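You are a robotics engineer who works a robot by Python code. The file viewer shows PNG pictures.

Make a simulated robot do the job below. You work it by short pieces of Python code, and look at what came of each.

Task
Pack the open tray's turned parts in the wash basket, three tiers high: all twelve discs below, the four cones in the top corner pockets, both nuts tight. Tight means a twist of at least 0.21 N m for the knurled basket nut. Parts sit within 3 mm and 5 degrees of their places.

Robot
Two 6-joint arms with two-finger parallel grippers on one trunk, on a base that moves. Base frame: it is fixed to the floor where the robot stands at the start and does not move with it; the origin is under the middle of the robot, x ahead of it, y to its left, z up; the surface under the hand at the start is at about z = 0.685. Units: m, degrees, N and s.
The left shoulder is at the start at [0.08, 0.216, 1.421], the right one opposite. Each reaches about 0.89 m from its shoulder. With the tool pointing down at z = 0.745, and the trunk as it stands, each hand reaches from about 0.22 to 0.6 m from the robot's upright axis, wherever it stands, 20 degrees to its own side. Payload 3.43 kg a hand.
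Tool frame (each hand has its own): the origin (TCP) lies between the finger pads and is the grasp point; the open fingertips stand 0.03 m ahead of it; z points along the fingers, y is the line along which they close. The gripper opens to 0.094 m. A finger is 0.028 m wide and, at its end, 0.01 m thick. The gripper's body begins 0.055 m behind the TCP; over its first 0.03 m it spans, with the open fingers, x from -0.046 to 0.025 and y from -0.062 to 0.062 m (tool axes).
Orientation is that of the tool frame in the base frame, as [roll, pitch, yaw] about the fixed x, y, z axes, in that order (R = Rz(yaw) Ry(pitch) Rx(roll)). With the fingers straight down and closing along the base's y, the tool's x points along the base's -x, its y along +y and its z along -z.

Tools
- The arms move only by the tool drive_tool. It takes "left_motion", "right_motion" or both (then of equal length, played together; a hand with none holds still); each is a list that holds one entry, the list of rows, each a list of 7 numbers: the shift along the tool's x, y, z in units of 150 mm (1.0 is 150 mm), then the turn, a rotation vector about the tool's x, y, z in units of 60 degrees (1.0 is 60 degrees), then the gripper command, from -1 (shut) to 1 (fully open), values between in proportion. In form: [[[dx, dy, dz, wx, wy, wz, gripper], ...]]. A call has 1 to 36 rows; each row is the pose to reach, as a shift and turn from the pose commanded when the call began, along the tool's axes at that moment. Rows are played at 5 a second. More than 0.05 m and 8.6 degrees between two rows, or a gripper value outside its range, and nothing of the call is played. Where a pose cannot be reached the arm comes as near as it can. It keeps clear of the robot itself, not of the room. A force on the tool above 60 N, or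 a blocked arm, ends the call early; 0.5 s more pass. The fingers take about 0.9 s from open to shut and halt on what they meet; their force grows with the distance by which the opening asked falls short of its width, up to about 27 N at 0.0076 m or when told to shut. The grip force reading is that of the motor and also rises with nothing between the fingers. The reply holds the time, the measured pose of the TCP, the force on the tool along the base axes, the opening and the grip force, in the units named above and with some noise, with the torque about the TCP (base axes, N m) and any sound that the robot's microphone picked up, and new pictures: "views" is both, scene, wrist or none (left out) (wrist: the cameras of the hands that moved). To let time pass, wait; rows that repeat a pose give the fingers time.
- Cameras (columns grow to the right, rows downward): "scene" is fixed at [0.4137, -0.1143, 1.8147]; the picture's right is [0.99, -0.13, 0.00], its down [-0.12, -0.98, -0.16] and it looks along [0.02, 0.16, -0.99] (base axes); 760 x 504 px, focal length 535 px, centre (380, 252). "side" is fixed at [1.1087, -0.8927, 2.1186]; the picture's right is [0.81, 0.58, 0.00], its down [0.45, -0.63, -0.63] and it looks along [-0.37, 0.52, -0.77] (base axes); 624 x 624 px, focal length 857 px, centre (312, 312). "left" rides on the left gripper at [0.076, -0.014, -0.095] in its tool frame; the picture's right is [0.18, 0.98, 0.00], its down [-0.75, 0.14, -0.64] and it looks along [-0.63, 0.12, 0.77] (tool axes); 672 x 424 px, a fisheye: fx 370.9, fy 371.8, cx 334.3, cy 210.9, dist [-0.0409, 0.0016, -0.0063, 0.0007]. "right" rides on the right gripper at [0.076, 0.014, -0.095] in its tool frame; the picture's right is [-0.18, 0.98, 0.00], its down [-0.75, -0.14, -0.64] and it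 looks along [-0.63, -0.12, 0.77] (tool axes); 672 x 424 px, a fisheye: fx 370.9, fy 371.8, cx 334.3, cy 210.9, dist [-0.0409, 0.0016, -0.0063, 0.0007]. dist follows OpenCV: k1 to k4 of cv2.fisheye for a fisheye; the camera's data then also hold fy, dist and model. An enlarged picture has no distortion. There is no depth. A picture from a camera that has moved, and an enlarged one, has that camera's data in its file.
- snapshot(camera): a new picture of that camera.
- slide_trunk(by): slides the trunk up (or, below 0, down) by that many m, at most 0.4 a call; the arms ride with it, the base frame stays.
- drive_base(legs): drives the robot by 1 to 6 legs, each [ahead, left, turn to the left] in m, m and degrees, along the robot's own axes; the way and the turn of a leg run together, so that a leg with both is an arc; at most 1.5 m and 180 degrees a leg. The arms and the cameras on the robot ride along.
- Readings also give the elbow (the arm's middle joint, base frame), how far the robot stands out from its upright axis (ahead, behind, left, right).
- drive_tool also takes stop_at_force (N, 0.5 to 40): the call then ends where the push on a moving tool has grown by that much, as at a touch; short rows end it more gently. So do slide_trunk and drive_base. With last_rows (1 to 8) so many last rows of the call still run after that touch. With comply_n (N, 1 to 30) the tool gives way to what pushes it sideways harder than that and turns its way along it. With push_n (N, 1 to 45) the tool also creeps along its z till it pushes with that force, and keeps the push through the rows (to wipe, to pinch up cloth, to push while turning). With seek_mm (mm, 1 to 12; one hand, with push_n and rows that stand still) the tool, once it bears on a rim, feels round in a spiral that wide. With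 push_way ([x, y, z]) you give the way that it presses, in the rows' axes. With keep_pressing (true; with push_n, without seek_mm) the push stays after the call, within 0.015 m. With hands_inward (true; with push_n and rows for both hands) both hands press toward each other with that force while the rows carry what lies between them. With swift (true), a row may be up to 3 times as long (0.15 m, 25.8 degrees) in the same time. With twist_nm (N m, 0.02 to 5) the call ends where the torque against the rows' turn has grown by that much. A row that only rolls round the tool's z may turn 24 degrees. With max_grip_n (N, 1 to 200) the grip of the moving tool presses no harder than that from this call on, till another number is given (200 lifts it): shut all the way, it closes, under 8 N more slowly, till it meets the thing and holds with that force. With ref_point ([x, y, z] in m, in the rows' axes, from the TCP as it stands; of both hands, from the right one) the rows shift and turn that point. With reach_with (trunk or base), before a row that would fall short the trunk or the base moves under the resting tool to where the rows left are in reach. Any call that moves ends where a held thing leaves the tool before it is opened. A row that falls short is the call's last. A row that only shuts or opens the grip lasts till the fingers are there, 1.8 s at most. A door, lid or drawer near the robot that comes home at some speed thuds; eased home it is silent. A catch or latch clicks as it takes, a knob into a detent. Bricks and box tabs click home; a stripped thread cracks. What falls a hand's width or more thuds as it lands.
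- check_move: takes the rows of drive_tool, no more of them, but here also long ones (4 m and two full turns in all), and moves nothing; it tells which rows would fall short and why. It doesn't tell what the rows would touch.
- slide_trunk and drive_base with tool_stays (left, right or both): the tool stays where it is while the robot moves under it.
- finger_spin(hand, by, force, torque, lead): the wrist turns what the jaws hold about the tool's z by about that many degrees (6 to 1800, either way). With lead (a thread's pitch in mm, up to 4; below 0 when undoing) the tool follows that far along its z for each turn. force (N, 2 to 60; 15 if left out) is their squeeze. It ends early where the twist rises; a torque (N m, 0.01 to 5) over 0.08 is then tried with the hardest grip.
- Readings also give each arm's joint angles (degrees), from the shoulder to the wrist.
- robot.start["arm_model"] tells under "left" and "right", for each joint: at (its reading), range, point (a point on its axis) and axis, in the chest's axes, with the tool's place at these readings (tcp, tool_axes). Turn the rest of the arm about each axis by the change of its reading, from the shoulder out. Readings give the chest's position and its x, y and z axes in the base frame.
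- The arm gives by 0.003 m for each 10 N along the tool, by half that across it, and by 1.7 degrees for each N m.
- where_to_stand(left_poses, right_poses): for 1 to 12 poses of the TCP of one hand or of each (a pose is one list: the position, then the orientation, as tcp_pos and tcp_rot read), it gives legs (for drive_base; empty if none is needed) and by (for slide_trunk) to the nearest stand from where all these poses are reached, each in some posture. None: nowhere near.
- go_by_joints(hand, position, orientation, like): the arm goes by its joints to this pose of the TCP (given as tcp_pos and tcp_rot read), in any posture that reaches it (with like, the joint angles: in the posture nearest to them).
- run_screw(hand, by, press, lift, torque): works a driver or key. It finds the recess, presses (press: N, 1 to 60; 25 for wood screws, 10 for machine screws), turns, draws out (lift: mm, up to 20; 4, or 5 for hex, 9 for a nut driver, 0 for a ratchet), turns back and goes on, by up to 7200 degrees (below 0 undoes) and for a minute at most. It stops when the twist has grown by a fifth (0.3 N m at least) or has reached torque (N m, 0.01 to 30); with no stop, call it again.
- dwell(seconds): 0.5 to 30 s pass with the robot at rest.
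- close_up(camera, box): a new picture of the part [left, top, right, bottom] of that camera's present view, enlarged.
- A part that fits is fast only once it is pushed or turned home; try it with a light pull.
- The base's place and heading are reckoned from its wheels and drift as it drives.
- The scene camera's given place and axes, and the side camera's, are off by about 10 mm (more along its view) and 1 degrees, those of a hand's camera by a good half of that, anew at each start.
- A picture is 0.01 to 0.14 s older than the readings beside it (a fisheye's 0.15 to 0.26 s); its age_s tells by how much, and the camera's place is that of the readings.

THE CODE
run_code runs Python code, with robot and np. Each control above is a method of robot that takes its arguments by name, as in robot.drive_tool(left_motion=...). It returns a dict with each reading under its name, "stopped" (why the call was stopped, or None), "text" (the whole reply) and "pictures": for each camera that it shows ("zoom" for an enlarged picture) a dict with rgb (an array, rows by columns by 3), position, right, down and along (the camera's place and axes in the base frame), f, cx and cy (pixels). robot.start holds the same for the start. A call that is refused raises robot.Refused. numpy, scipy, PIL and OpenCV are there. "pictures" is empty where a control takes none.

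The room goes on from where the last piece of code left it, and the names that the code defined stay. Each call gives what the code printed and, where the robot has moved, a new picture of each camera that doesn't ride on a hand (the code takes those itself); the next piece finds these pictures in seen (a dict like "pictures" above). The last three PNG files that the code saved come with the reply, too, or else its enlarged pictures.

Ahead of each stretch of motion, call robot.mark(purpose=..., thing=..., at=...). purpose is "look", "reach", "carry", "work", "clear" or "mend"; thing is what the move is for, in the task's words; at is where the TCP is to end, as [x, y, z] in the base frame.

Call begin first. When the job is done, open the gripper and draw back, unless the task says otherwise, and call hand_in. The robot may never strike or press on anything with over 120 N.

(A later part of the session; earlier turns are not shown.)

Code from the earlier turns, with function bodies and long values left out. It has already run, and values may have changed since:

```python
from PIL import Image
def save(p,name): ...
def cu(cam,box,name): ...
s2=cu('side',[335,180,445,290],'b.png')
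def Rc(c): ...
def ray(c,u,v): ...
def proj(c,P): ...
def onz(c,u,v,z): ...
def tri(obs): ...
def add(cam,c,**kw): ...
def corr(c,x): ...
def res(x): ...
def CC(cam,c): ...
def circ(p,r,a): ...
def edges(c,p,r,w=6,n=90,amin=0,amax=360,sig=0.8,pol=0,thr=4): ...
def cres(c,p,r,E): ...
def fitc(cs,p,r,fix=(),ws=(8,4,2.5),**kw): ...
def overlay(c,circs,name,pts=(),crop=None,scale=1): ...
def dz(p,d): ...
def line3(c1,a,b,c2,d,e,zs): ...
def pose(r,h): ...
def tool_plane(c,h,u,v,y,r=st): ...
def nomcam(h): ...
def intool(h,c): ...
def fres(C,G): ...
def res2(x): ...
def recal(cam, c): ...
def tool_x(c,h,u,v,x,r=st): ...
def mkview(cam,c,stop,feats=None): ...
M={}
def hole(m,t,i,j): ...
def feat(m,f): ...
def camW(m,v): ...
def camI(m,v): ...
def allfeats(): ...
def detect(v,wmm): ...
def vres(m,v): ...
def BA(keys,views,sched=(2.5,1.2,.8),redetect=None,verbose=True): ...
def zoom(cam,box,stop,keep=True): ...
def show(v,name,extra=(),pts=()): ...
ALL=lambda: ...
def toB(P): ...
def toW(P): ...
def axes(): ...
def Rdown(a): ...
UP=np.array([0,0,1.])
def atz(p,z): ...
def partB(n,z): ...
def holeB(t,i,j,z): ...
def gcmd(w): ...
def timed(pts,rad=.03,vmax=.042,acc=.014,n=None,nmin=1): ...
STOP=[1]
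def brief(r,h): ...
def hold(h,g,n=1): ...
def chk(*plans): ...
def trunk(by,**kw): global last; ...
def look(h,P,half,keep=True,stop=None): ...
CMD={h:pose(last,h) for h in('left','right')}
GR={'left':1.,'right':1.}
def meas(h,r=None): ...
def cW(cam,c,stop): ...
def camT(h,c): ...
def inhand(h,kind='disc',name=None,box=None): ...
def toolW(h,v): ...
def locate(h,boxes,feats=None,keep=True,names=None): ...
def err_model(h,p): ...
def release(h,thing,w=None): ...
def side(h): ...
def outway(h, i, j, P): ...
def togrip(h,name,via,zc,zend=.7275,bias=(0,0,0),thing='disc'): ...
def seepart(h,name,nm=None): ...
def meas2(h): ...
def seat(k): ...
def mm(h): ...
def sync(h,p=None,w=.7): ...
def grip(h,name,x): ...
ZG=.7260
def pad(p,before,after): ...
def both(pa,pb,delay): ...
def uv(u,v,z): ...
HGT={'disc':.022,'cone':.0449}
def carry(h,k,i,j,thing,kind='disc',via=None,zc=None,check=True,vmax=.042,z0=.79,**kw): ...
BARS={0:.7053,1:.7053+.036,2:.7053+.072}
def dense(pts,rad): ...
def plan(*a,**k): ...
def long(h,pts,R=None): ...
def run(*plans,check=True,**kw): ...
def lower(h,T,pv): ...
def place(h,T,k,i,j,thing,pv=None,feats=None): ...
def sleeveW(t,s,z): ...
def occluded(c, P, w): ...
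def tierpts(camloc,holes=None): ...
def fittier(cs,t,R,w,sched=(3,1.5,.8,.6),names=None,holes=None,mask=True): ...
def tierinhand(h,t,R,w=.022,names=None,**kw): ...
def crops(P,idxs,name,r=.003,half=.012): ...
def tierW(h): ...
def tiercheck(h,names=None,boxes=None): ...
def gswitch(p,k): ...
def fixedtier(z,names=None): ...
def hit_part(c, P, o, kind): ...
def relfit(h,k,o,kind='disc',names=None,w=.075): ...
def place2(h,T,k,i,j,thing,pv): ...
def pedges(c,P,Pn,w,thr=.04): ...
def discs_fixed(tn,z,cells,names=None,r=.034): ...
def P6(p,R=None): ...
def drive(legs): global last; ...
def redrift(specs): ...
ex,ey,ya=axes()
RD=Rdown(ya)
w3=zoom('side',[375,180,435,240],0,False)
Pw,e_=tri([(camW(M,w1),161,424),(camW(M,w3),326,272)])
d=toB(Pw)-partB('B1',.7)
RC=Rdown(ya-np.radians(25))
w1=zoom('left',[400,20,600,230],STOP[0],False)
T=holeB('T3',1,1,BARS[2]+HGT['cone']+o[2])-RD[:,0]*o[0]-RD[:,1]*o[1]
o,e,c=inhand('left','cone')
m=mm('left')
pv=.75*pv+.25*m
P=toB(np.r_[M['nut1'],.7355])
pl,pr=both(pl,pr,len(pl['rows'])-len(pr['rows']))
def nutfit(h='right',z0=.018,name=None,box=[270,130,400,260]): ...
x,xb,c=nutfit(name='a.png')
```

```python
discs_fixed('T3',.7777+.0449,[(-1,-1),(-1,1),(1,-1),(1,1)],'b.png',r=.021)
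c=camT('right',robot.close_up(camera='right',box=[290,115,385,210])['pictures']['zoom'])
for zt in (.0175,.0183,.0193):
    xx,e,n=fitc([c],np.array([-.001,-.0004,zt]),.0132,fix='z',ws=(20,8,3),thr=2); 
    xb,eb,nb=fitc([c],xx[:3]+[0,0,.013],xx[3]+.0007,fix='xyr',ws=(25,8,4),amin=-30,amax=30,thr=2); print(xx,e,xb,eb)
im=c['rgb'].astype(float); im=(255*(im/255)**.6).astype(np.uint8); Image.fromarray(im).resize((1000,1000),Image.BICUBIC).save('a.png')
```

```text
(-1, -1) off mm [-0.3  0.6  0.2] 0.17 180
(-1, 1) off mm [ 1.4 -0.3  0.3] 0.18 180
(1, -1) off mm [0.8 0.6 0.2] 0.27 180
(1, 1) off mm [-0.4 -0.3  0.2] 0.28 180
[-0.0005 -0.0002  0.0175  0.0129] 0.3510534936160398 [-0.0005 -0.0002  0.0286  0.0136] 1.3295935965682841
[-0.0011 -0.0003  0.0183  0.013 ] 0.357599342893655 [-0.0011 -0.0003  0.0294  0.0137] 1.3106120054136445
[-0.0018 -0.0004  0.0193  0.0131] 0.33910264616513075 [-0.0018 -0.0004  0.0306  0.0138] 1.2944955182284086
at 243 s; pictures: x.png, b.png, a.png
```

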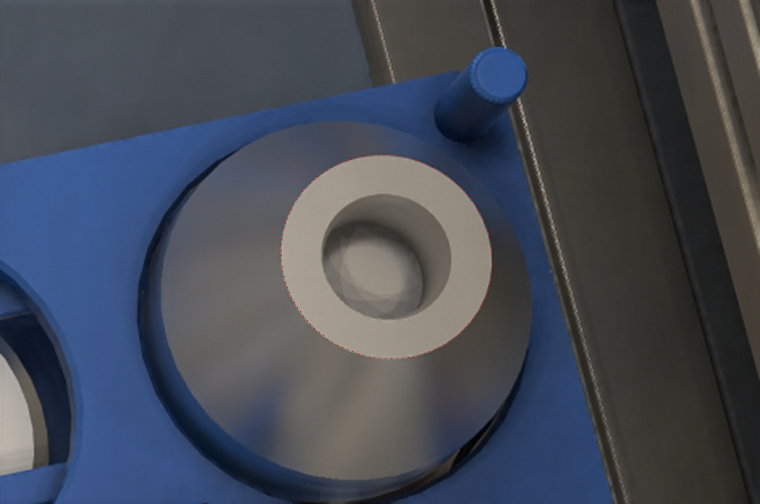

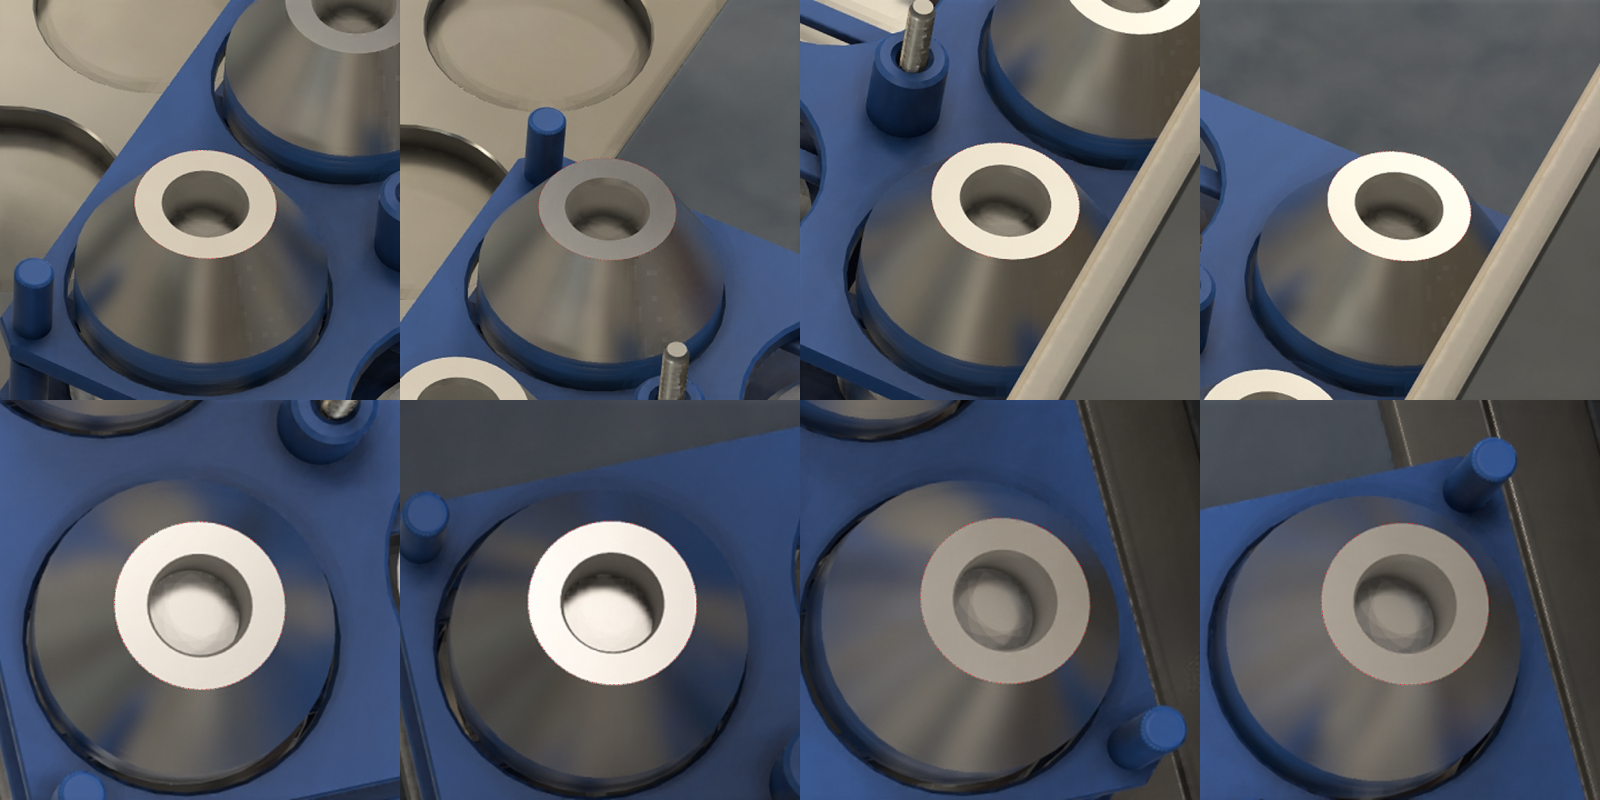

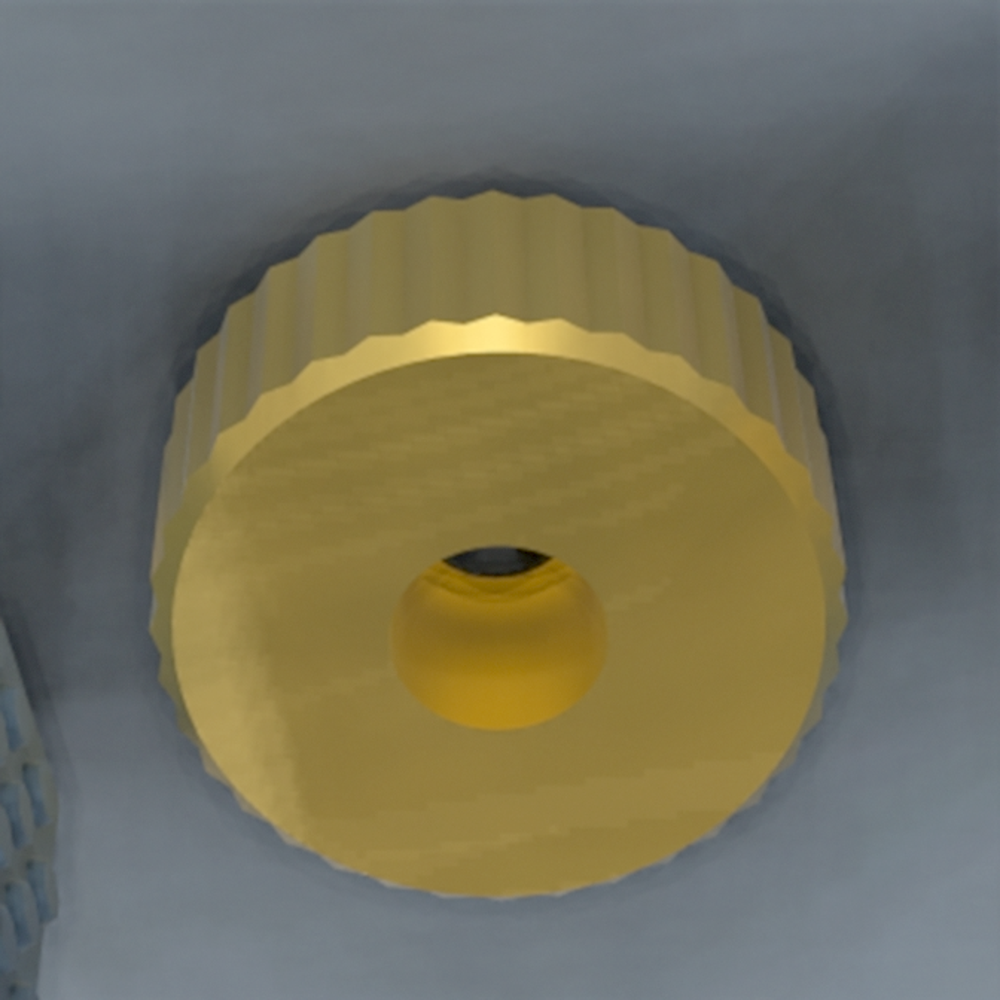

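```python
M['nut'][1]=.013
d=np.array([-.0008,-.0003,.0018]); p,R=CMD['right']
r=run(dict(h='right',rows=[[*map(float,d/.15),0,0,0,GR['right']],[*map(float,d/.15),0,0,0,-1.]],P=np.array([p+R@d]),R=R,g=-1))
assert .024<r['right_width']<.029
NB=[280,115,395,235]
o,ob,c=nutfit(z0=.0165,box=NB)
CMD['right']=(toB(np.r_[M['nut1'],M['nut'][0]])-RD@o,RD); print(CMD['right'][0],mm('right'))
NH=.0168
ROD=toB(sleeveW('S',-1,.832))
HN=ROD+UP*(.006+NH)-RD@o
robot.mark(purpose='carry',thing='first nut onto the near rod',at=(HN-UP*.008).tolist())
P0=CMD['right'][0]
r=run(plan('right',[atz(P0,.80),uv(-.04,-.17,.872),atz(HN,.880),HN],RD,g=-1,rad=[(.03,.03),.04,(.025,.007)]))
o,ob,c=nutfit(z0=o[2],box=NB,name='a.png')
print(mm('right'),HN)
s_=zoom('side',[370,270,430,330],0,False); l_=look('left',toW(ROD),45,keep=False); r_=zoom('right',[260,40,400,200],STOP[0],False)
save(s_['c'],'a.png'); save(l_['c'],'b.png'); save(r_['c'],'c.png')
```

```text
right t=243.8 pos [0.6664, -0.2279, 0.7319] rot [180.0, -0.3, -175.2] F [-0.7, 0.6, 0.0] T [0.01, 0.03, -0.03] w 0.0270 gf 26.4 H 1.321 q [11.0, 15.2, 0.0, 73.8, 0.0, -89.4, -10.9] | stopped: None | ["right joints allow a turn about the tool's z of: [180.0, -160.0]"]
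   err mm [-0.5 -0.1 -1.2] rows 2
nut top in tool mm [ 0.31  0.02 14.9 ] 0.31 71 bore [ 0.33 -0.01 14.9   4.39] 0.17
[ 0.6664 -0.2279  0.7323] [ 0.6662 -0.2283  0.732 ]
right t=247.3 pos [0.6142, 0.1087, 0.8718] rot [180.0, -0.3, -175.2] F [-0.7, 0.2, -1.3] T [0.01, 0.0, 0.04] w 0.0270 gf 27.0 H 1.321 q [-31.5, 22.9, 0.0, 87.1, 0.3, -110.3, 31.7] | stopped: None | ["right joints allow a turn about the tool's z of: [140.0, -200.0]"]
   err mm [3.9 0.1 2.1] rows 15
nut top in tool mm [ 0.43  0.06 14.62] 0.33 71 bore [ 0.49  0.03 14.62  4.37] 0.12
[0.6141 0.1082 0.8706] [0.6103 0.1086 0.8697]
at 247 s; pictures: scene, side, a.png, b.png, c.png
```

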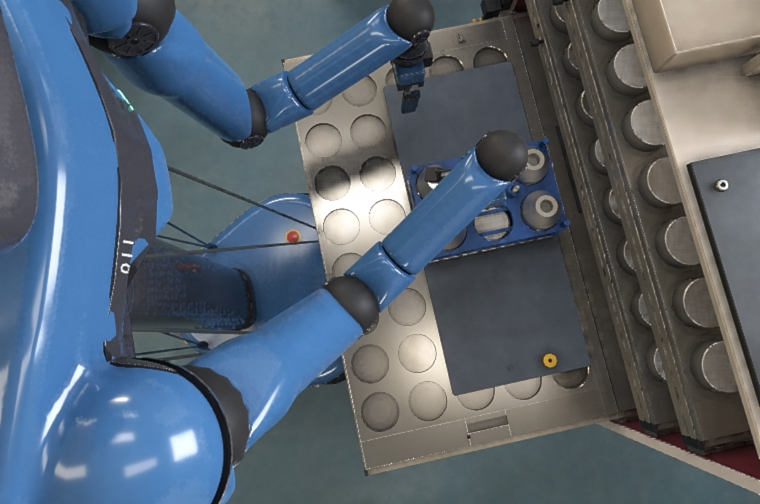

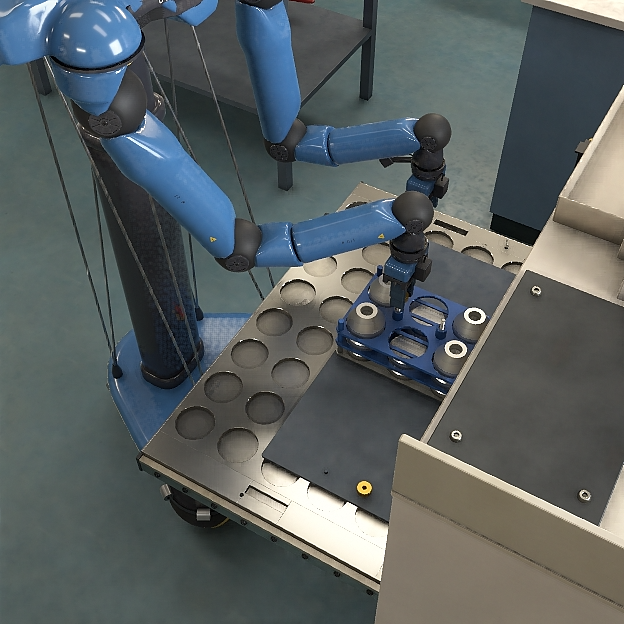

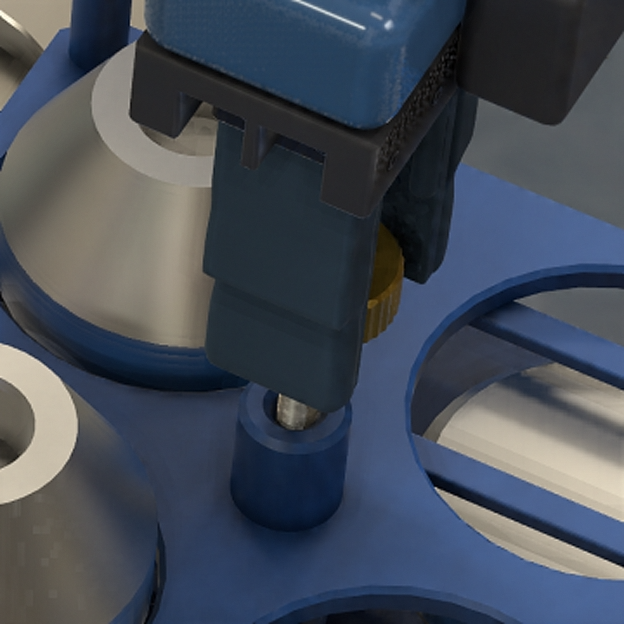

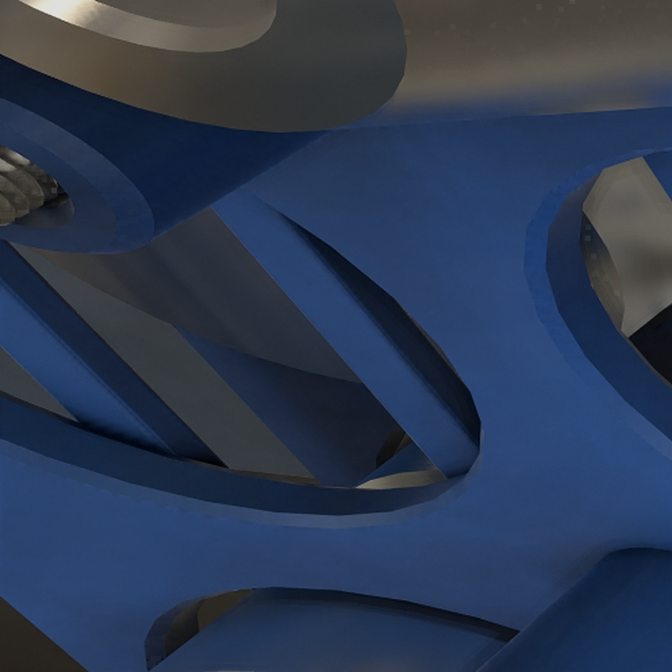

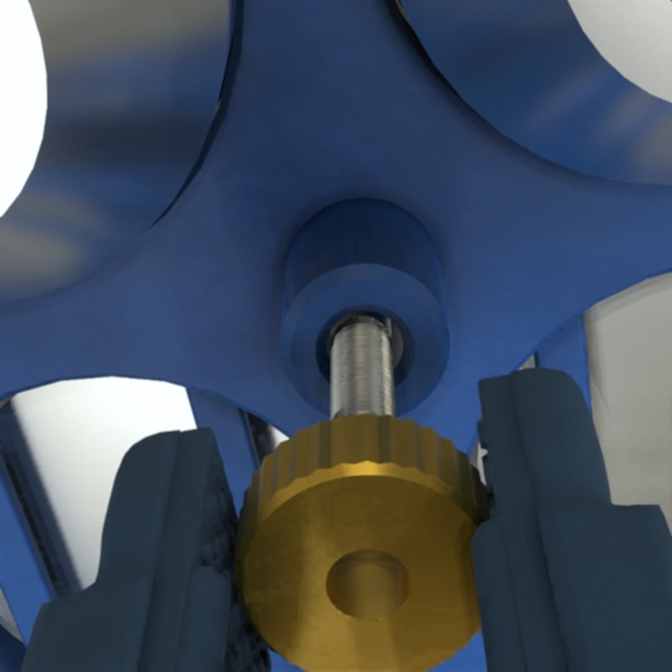

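```python
q=zoom('side',[305,452,385,502],0,False); save(q['c'],'a.png')
CONES={k:np.r_[hole(M,'T3',*k),.8226]+np.array(v)*1e-3 for k,v in {(-1,-1):(-.3,.6,.2),(-1,1):(1.4,-.3,.3),(1,-1):(.8,.6,.2),(1,1):(-.4,-.3,.2)}.items()}
def handbycones(h='right',names=None,use=None):
    p=mm(h); Rt=meas2(h)[1]; ds=[]; ims=[]
    c0=camT(h,robot.snapshot(camera=h)['pictures'][h])
    for k,Pw in CONES.items():
        if use and k not in use: continue
        x0=Rt.T@(toB(Pw)-p)
        if (x0-c0['position'])@c0['along']<.02: continue
        u=proj(c0,x0)[0]
        if not(40<u[0]<630 and 30<u[1]<270) or occluded(c0,x0[None],.027)[0]: continue
        c=camT(h,robot.close_up(camera=h,box=[int(max(u[0]-70,0)),int(max(u[1]-70,0)),int(min(u[0]+70,672)),int(u[1]+70)])['pictures']['zoom'])
        x,e,n=fitc([c],x0,M['cone'][1],fix='r',ws=(30,14,6,3),thr=3)
        dd=Rt@(x0-x[:3]); print(k,'vis-meas mm',(dd*1e3).round(1),round(e,2),n)
        if e<.5 and n>50: ds.append(dd)
        overlay(c,[(x[:3],x[3])],'x.png'); ims.append(np.array(Image.open('x.png')))
    if names and ims: Image.fromarray(np.hstack(ims)).save(names)
    return p+np.mean(ds,0)
pv=handbycones(names='b.png'); print(pv,HN)
c=camT('right',r_['c']); Rt=meas2('right')[1]
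def rodoverlay(c,pv,s,name):
    Rt=meas2('right')[1]; L=[]
    for z,rr in((.8081,.0094),(.8081,.0062),(.7829,.011),(.8081,.004),(.82,.004),(.832,.003)):
        Pw=sleeveW('S',s,z) if rr<.005 else sleeveW('T3',s,z)
        L.append((Rt.T@(toB(Pw)-pv),rr))
    overlay(c,L,name,scale=1.4)
rodoverlay(c,pv,-1,'c.png')
```

```text
(-1, -1) vis-meas mm [-0.2 -0.1  0.8] 0.27 90
[0.6138 0.1081 0.8714] [0.6103 0.1086 0.8697]
at 247 s; pictures: x.png, b.png, c.png
```

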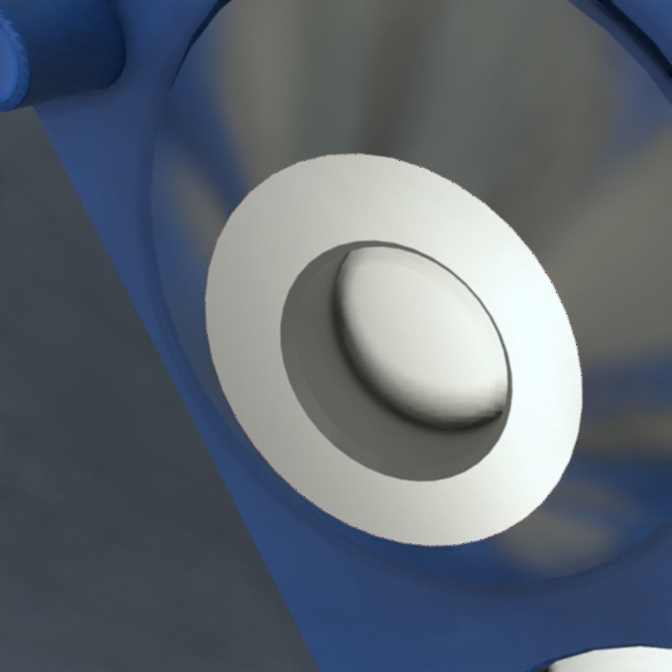

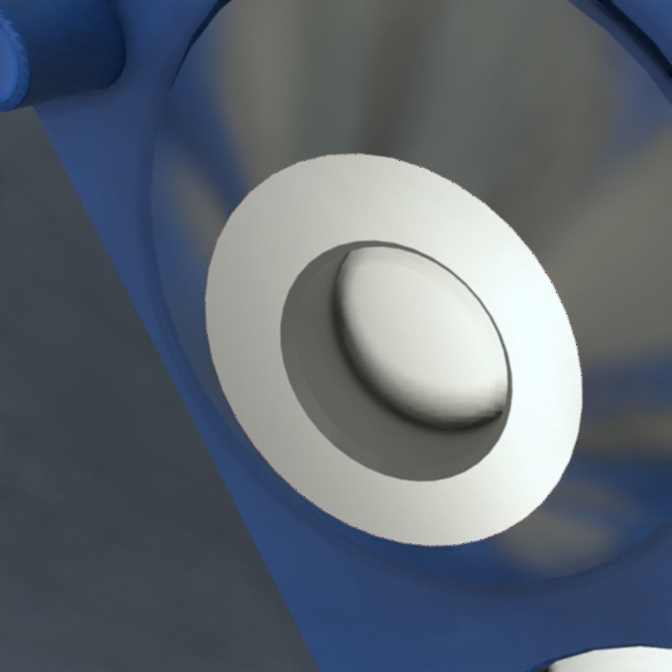

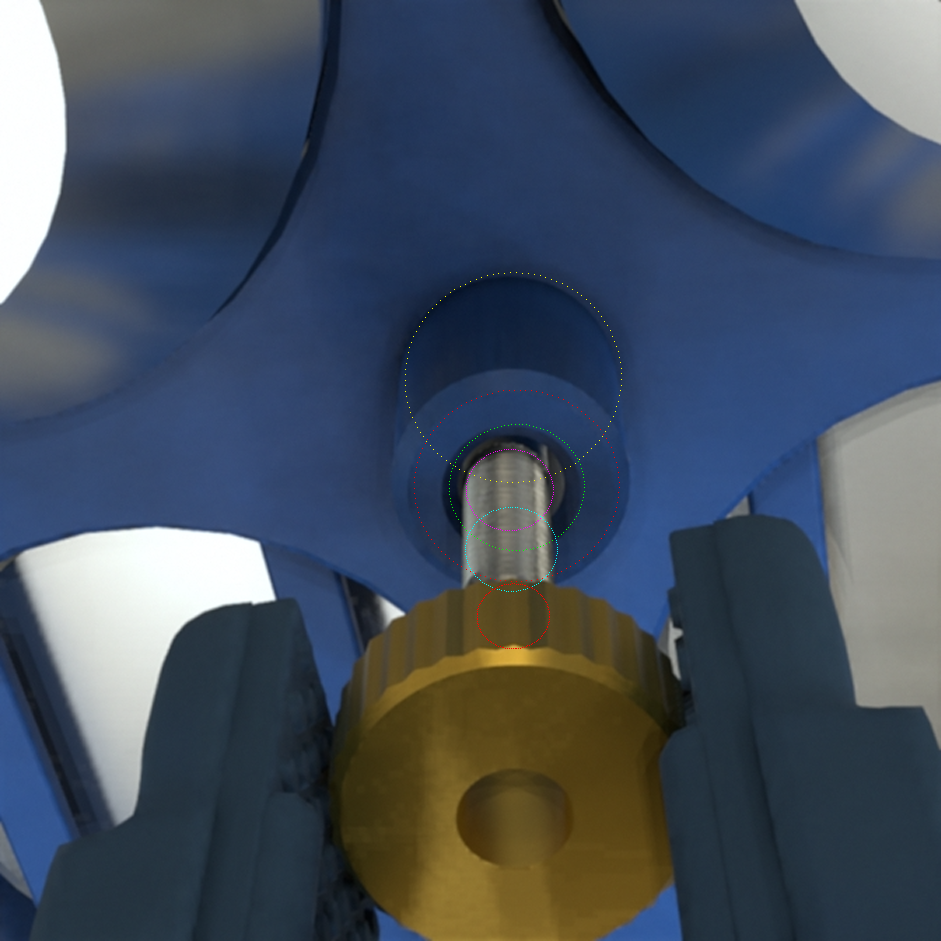

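View /workdir/runs/start0/a.png

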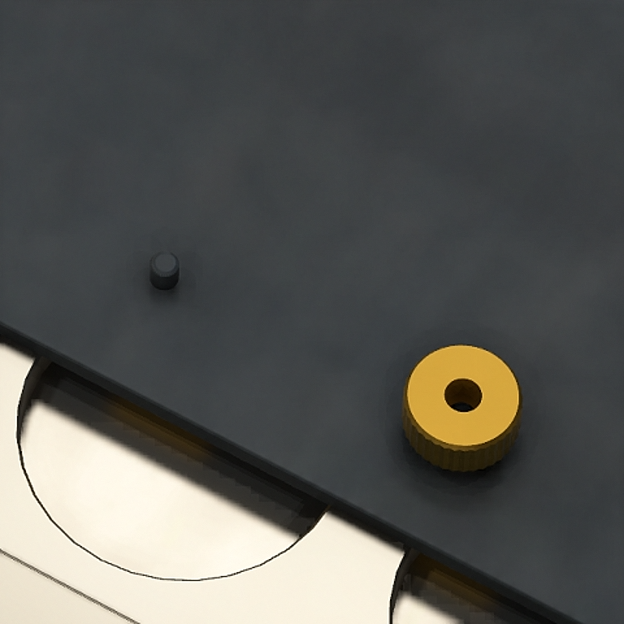

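```python
ROD=toB(sleeveW('S',-1,.832))-ey*.0003
HN=ROD+UP*(.003+NH)-RD@o
CMD['right']=(np.array([.6138,.1081,.871]),RD)
r=run(plan('right',[HN],RD,vmax=.0015,acc=.001))
pv=handbycones(); print(pv,mm('right'),HN,(pv-HN)*1e3)
r_=zoom('right',[260,40,400,200],STOP[0],False); rodoverlay(camT('right',r_['c']),pv,-1,'c.png')
```

```text
right t=248.6 pos [0.6091, 0.1078, 0.8681] rot [180.0, -0.3, -175.2] F [0.3, 0.5, -0.1] T [0.01, -0.01, 0.02] w 0.0270 gf 26.9 H 1.321 q [-31.9, 22.1, 0.0, 87.8, 0.3, -110.2, 32.1] | stopped: None | ["right joints allow a turn about the tool's z of: [140.0, -200.0]"]
   err mm [-1.4 -0.4  1.7] rows 5
(-1, -1) vis-meas mm [0.7 1.4 1.4] 0.26 90
(-1, 1) vis-meas mm [0.8 1.2 1.7] 0.21 90
[0.6097 0.1087 0.8685] [0.6089 0.1074 0.8669] [0.6105 0.1082 0.8664] [-0.772   0.4916  2.0757]
at 249 s; pictures: scene, side, x.png, c.png
```

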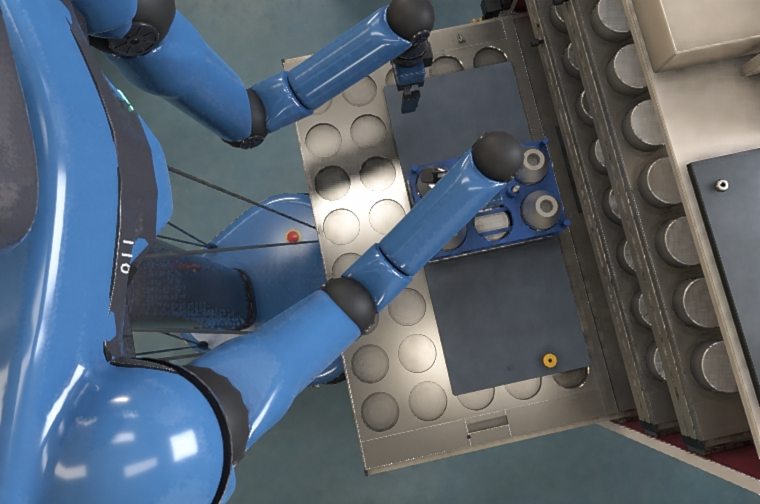

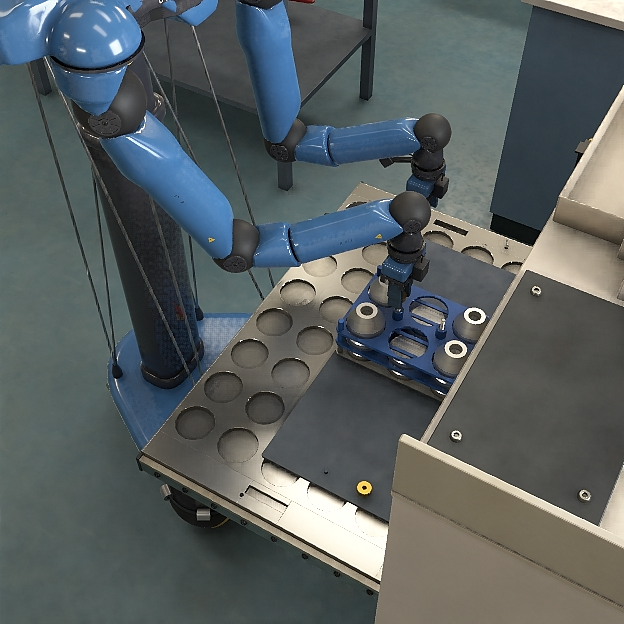

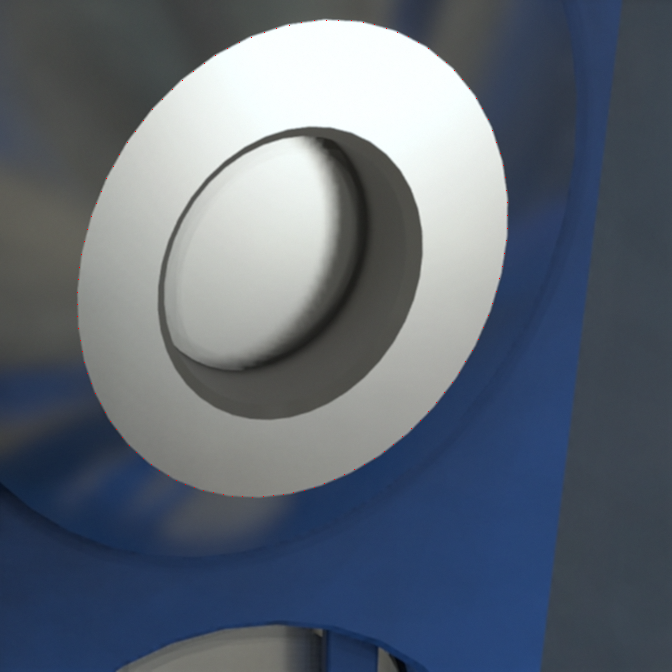

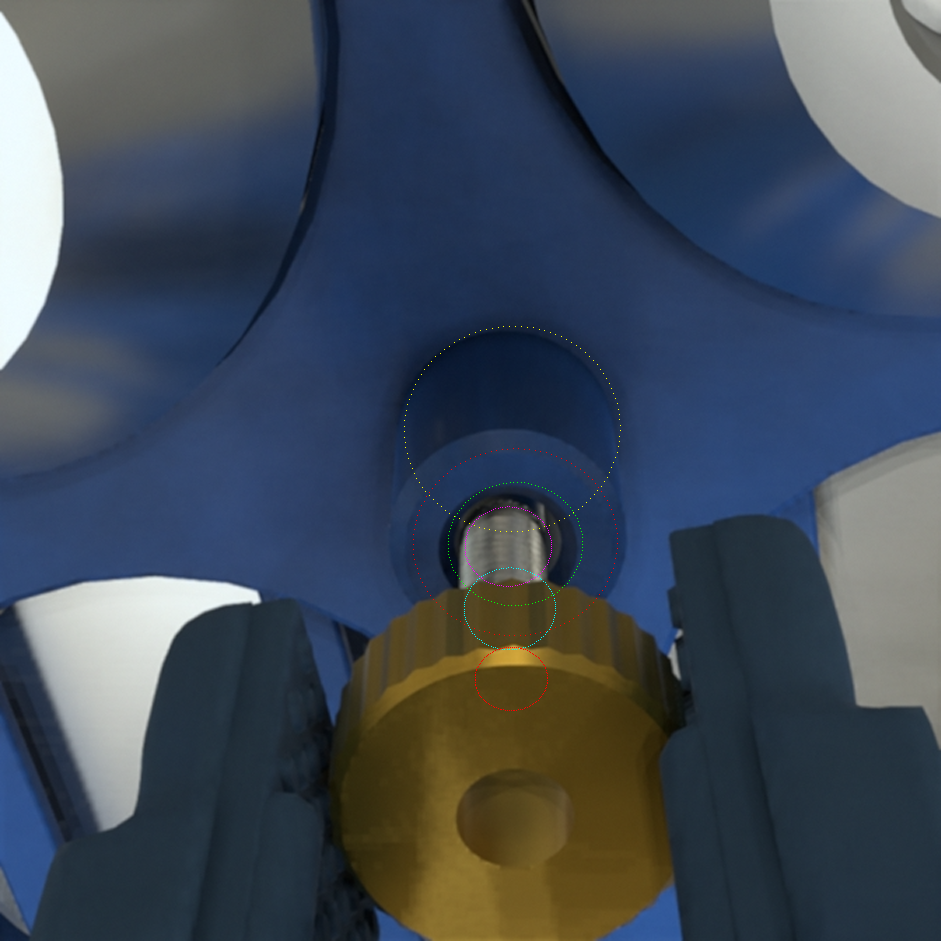

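```python
CMD['right']=(np.array([.6099,.1087,.868]),RD)
r=run(plan('right',[atz(HN,.8655),atz(HN,.853)],RD,rad=.001,vmax=.0012,acc=.001),stop_at_force=4)
pv=handbycones(); print(pv,mm('right'),HN,(pv-HN)*1e3)
o,ob,c=nutfit(z0=o[2],box=NB,name='a.png')
print('nut top above rod top mm',(pv[2]-o[2]-.832)*1e3)
s_=zoom('side',[375,280,425,330],0,False); save(s_['c'],'b.png')
```

```text
right t=251.5 pos [0.6113, 0.108, 0.8522] rot [180.0, -0.3, -175.2] F [-0.5, 0.8, -0.3] T [-0.02, -0.01, 0.02] w 0.0270 gf 27.3 H 1.321 q [-31.7, 21.8, 0.0, 85.3, 0.3, -107.5, 31.9] | stopped: None | ["right joints allow a turn about the tool's z of: [140.0, -200.0]"]
   err mm [ 0.8 -0.2 -0.8] rows 13
(-1, -1) vis-meas mm [-0.1 -0.1  1.5] 0.3 90
(-1, 1) vis-meas mm [ 0.2 -0.2  1.8] 0.25 90
[0.6108 0.1075 0.8532] [0.6107 0.1077 0.8516] [0.6105 0.1082 0.8664] [  0.3007  -0.7611 -13.1911]
nut top in tool mm [ 0.35  0.03 14.78] 0.25 72 bore [ 0.37  0.02 14.78  4.39] 0.15
nut top above rod top mm 6.4523041736098685
at 251 s; pictures: scene, side, x.png, a.png, b.png
```

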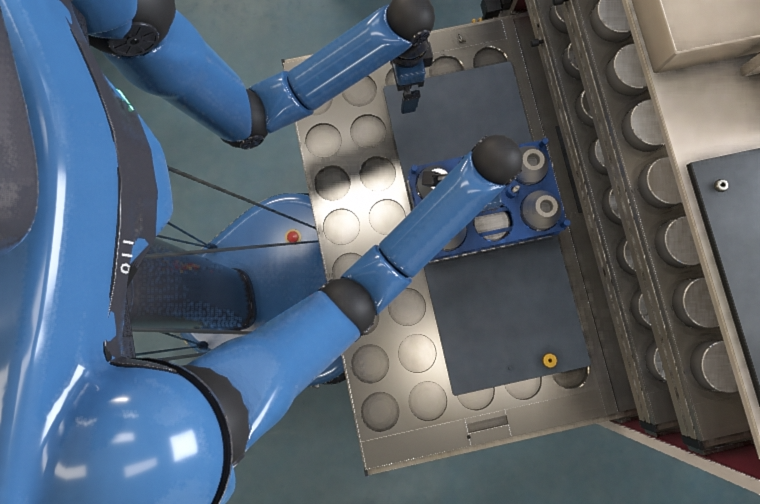

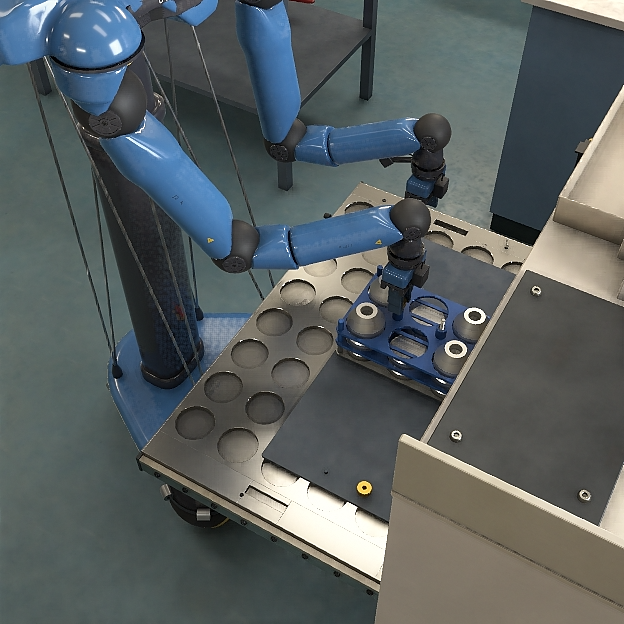

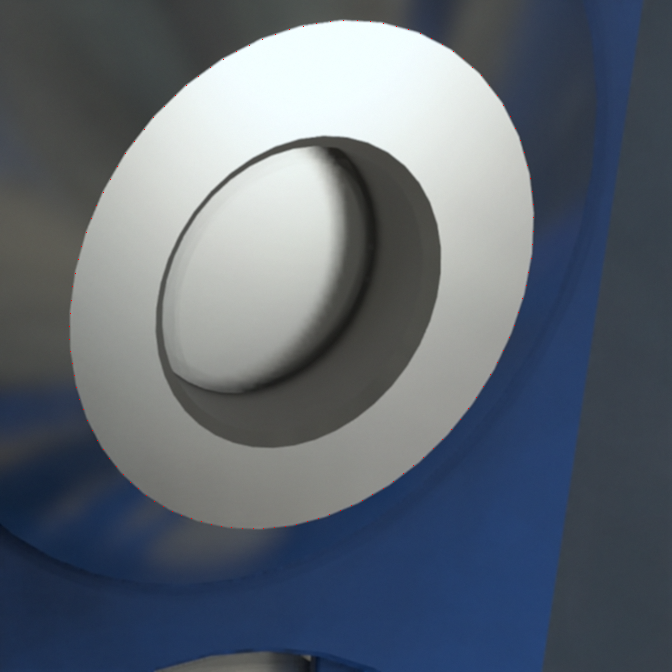

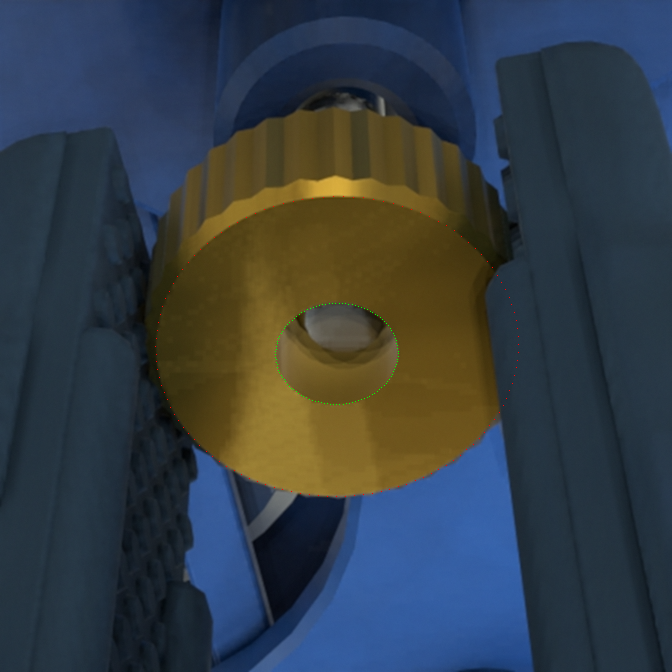

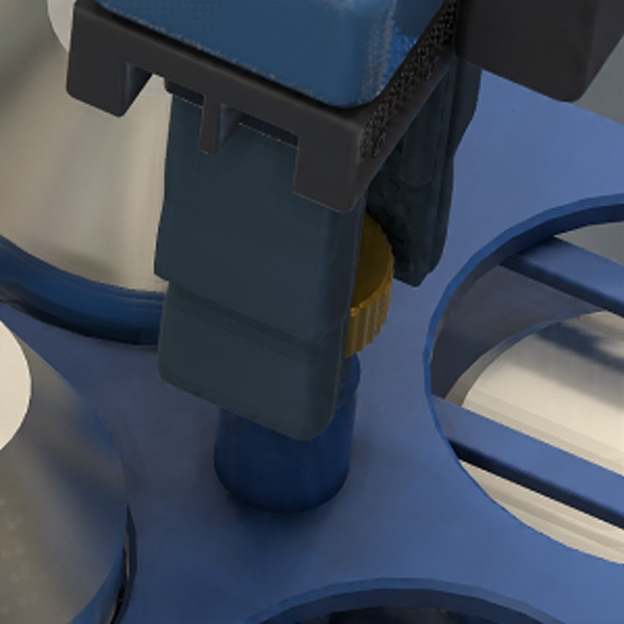

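```python
r=run(plan('right',[atz(HN,.841)+ey*.0003],RD,vmax=.0012,acc=.001),stop_at_force=4)
pv=handbycones(); print(pv,mm('right'),HN,(pv-HN)*1e3)
o,ob,c=nutfit(z0=o[2],box=NB,name='a.png')
print('nut top above rod top mm',(pv[2]-o[2]-.832)*1e3)
s_=zoom('side',[375,280,425,330],0,False); save(s_['c'],'b.png')
```

```text
right t=253.5 pos [0.6102, 0.1063, 0.8454] rot [180.0, -0.3, -175.2] F [4.2, 1.9, -0.3] T [0.03, 0.0, -0.04] w 0.0270 gf 27.4 H 1.321 q [-31.8, 21.5, 0.0, 84.8, 0.2, -106.5, 32.0] | stopped: stopped in row 8 (right hand): the force on the tool changed by as much as was asked; the commanded pose now lies on the row's line, as far along as the tool got | ["right joints allow a turn about the tool's z of: [140.0, -200.0]", "stopped in row 8 (right hand): the force on the tool changed by as much as was asked; the commanded pose now lies on the row's line, as far along as the tool got"]
   err mm [-0.3 -2.2  4.4] rows 11
(-1, -1) vis-meas mm [0.3 1.9 0.9] 0.28 90
(-1, 1) vis-meas mm [0.5 1.7 1.2] 0.26 90
[0.6107 0.1081 0.8464] [0.6103 0.1063 0.8453] [0.6105 0.1082 0.8664] [  0.2052  -0.1968 -20.0496]
nut top in tool mm [ 0.17  0.04 14.98] 0.26 72 bore [-0.12 -0.   14.98  4.25] 0.66
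nut top above rod top mm -0.6090779904209809
at 254 s; pictures: scene, side, x.png, a.png, b.png
```

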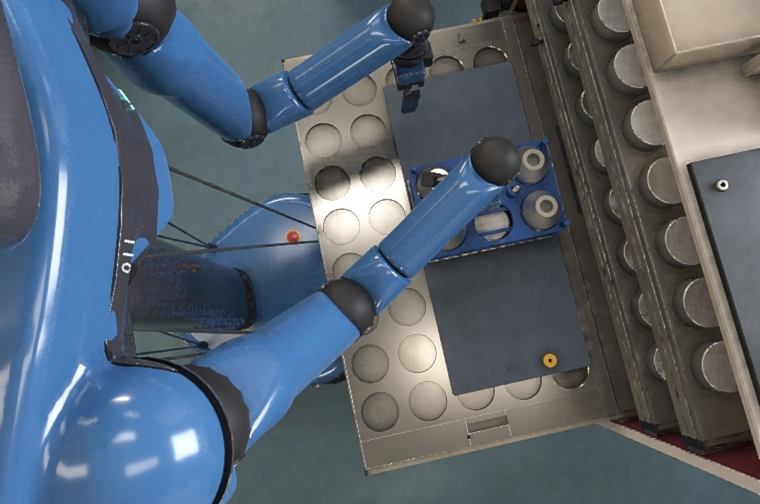

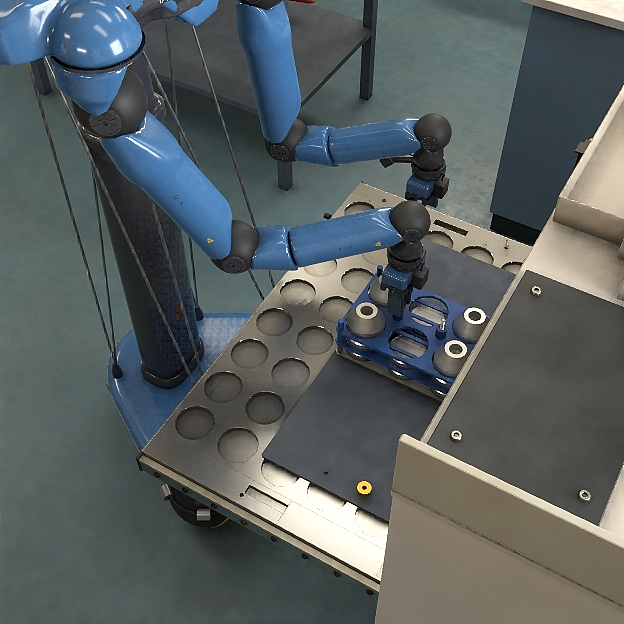

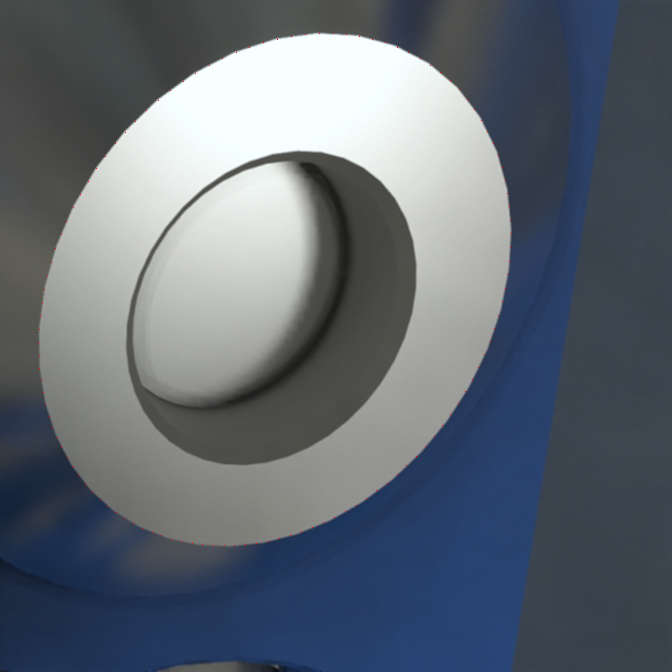

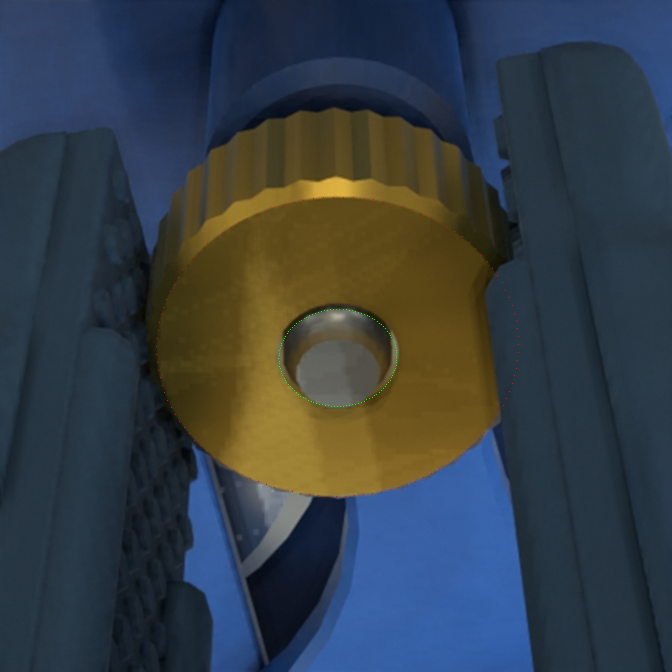

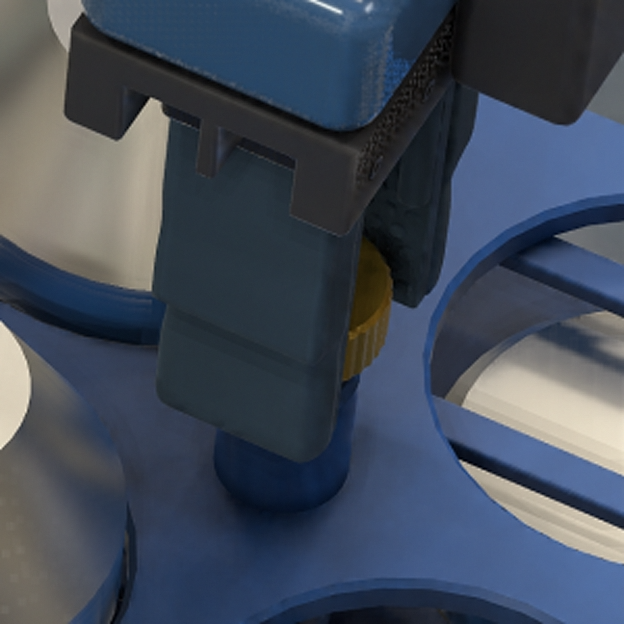

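```python
robot.mark(purpose='work',thing='first nut: run it down and tighten it',at=atz(HN,.840).tolist())
r=robot.finger_spin(hand='right',by=720,force=15,torque=.3,lead=1.25); last=r; STOP[0]+=1; print(r['text'])
def nutheight(name=None):
    pv=handbycones(); o,ob,c=nutfit(z0=.015,box=NB,name=name); Rt=meas2('right')[1]
    print('hand',pv,'nut top W',toW(pv+Rt@o)); return pv,o
pv,o=nutheight('a.png')
s_=zoom('side',[375,280,425,330],0,False); save(s_['c'],'b.png')
```

```text
time: 300.4
left_tcp_pos: [0.5158, 0.3516, 0.8446]
left_tcp_rot: [179.9, -0.3, -175.3]
left_force: [-0.4, 0.2, 1.4]
left_mean force: [-0.03, 0.03, 0.11]
left_ft_torque: [0.0, -0.01, 0.01]
left_width: 0.0941
left_grip_force: 0.0
left_joint angles: [12.4, 0.4, 0.0, 112.7, -0.2, -113.4, -12.6]
left_elbow: [0.2253, 0.2606, 0.9591]
right_tcp_pos: [0.6103, 0.1076, 0.8432]
right_tcp_rot: [179.6, -0.7, -175.0]
right_force: [-0.5, -1.0, 1.2]
right_mean force: [-0.06, -0.32, 0.1]
right_ft_torque: [0.02, 0.03, 0.01]
right_width: 0.0424
right_grip_force: 0.0
right_joint angles: [-31.5, 21.7, 0.0, 84.1, 0.7, -106.2, 31.8]
right_elbow: [0.3596, -0.0819, 0.9978]
trunk travel left (down, up): [-0.653, 0.187]
robot x, y, heading: [0.124, 0.0234, 5.0]
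stands out: [0.546, 0.369, 0.352, 0.339]
chest position: [0.1253, 0.0266, 1.3213]
chest axes: [[0.9963, 0.0857, -0.0002], [-0.0857, 0.9963, -0.0001], [0.0002, 0.0001, 1.0]]
fingers rolled: 720.0
strokes: 6
(-1, -1) vis-meas mm [0.3 0.7 0.9] 0.59 90
(-1, 1) vis-meas mm [0.6 0.7 1.2] 0.48 90
nut top in tool mm [ 0.51 -0.02 15.18] 0.45 85 bore [ 0.11 -0.13 15.18  4.4 ] 0.76
hand [0.6112 0.1081 0.8442] nut top W [0.6075 0.1083 0.829 ]
at 300 s; pictures: scene, side, x.png, a.png, b.png
```

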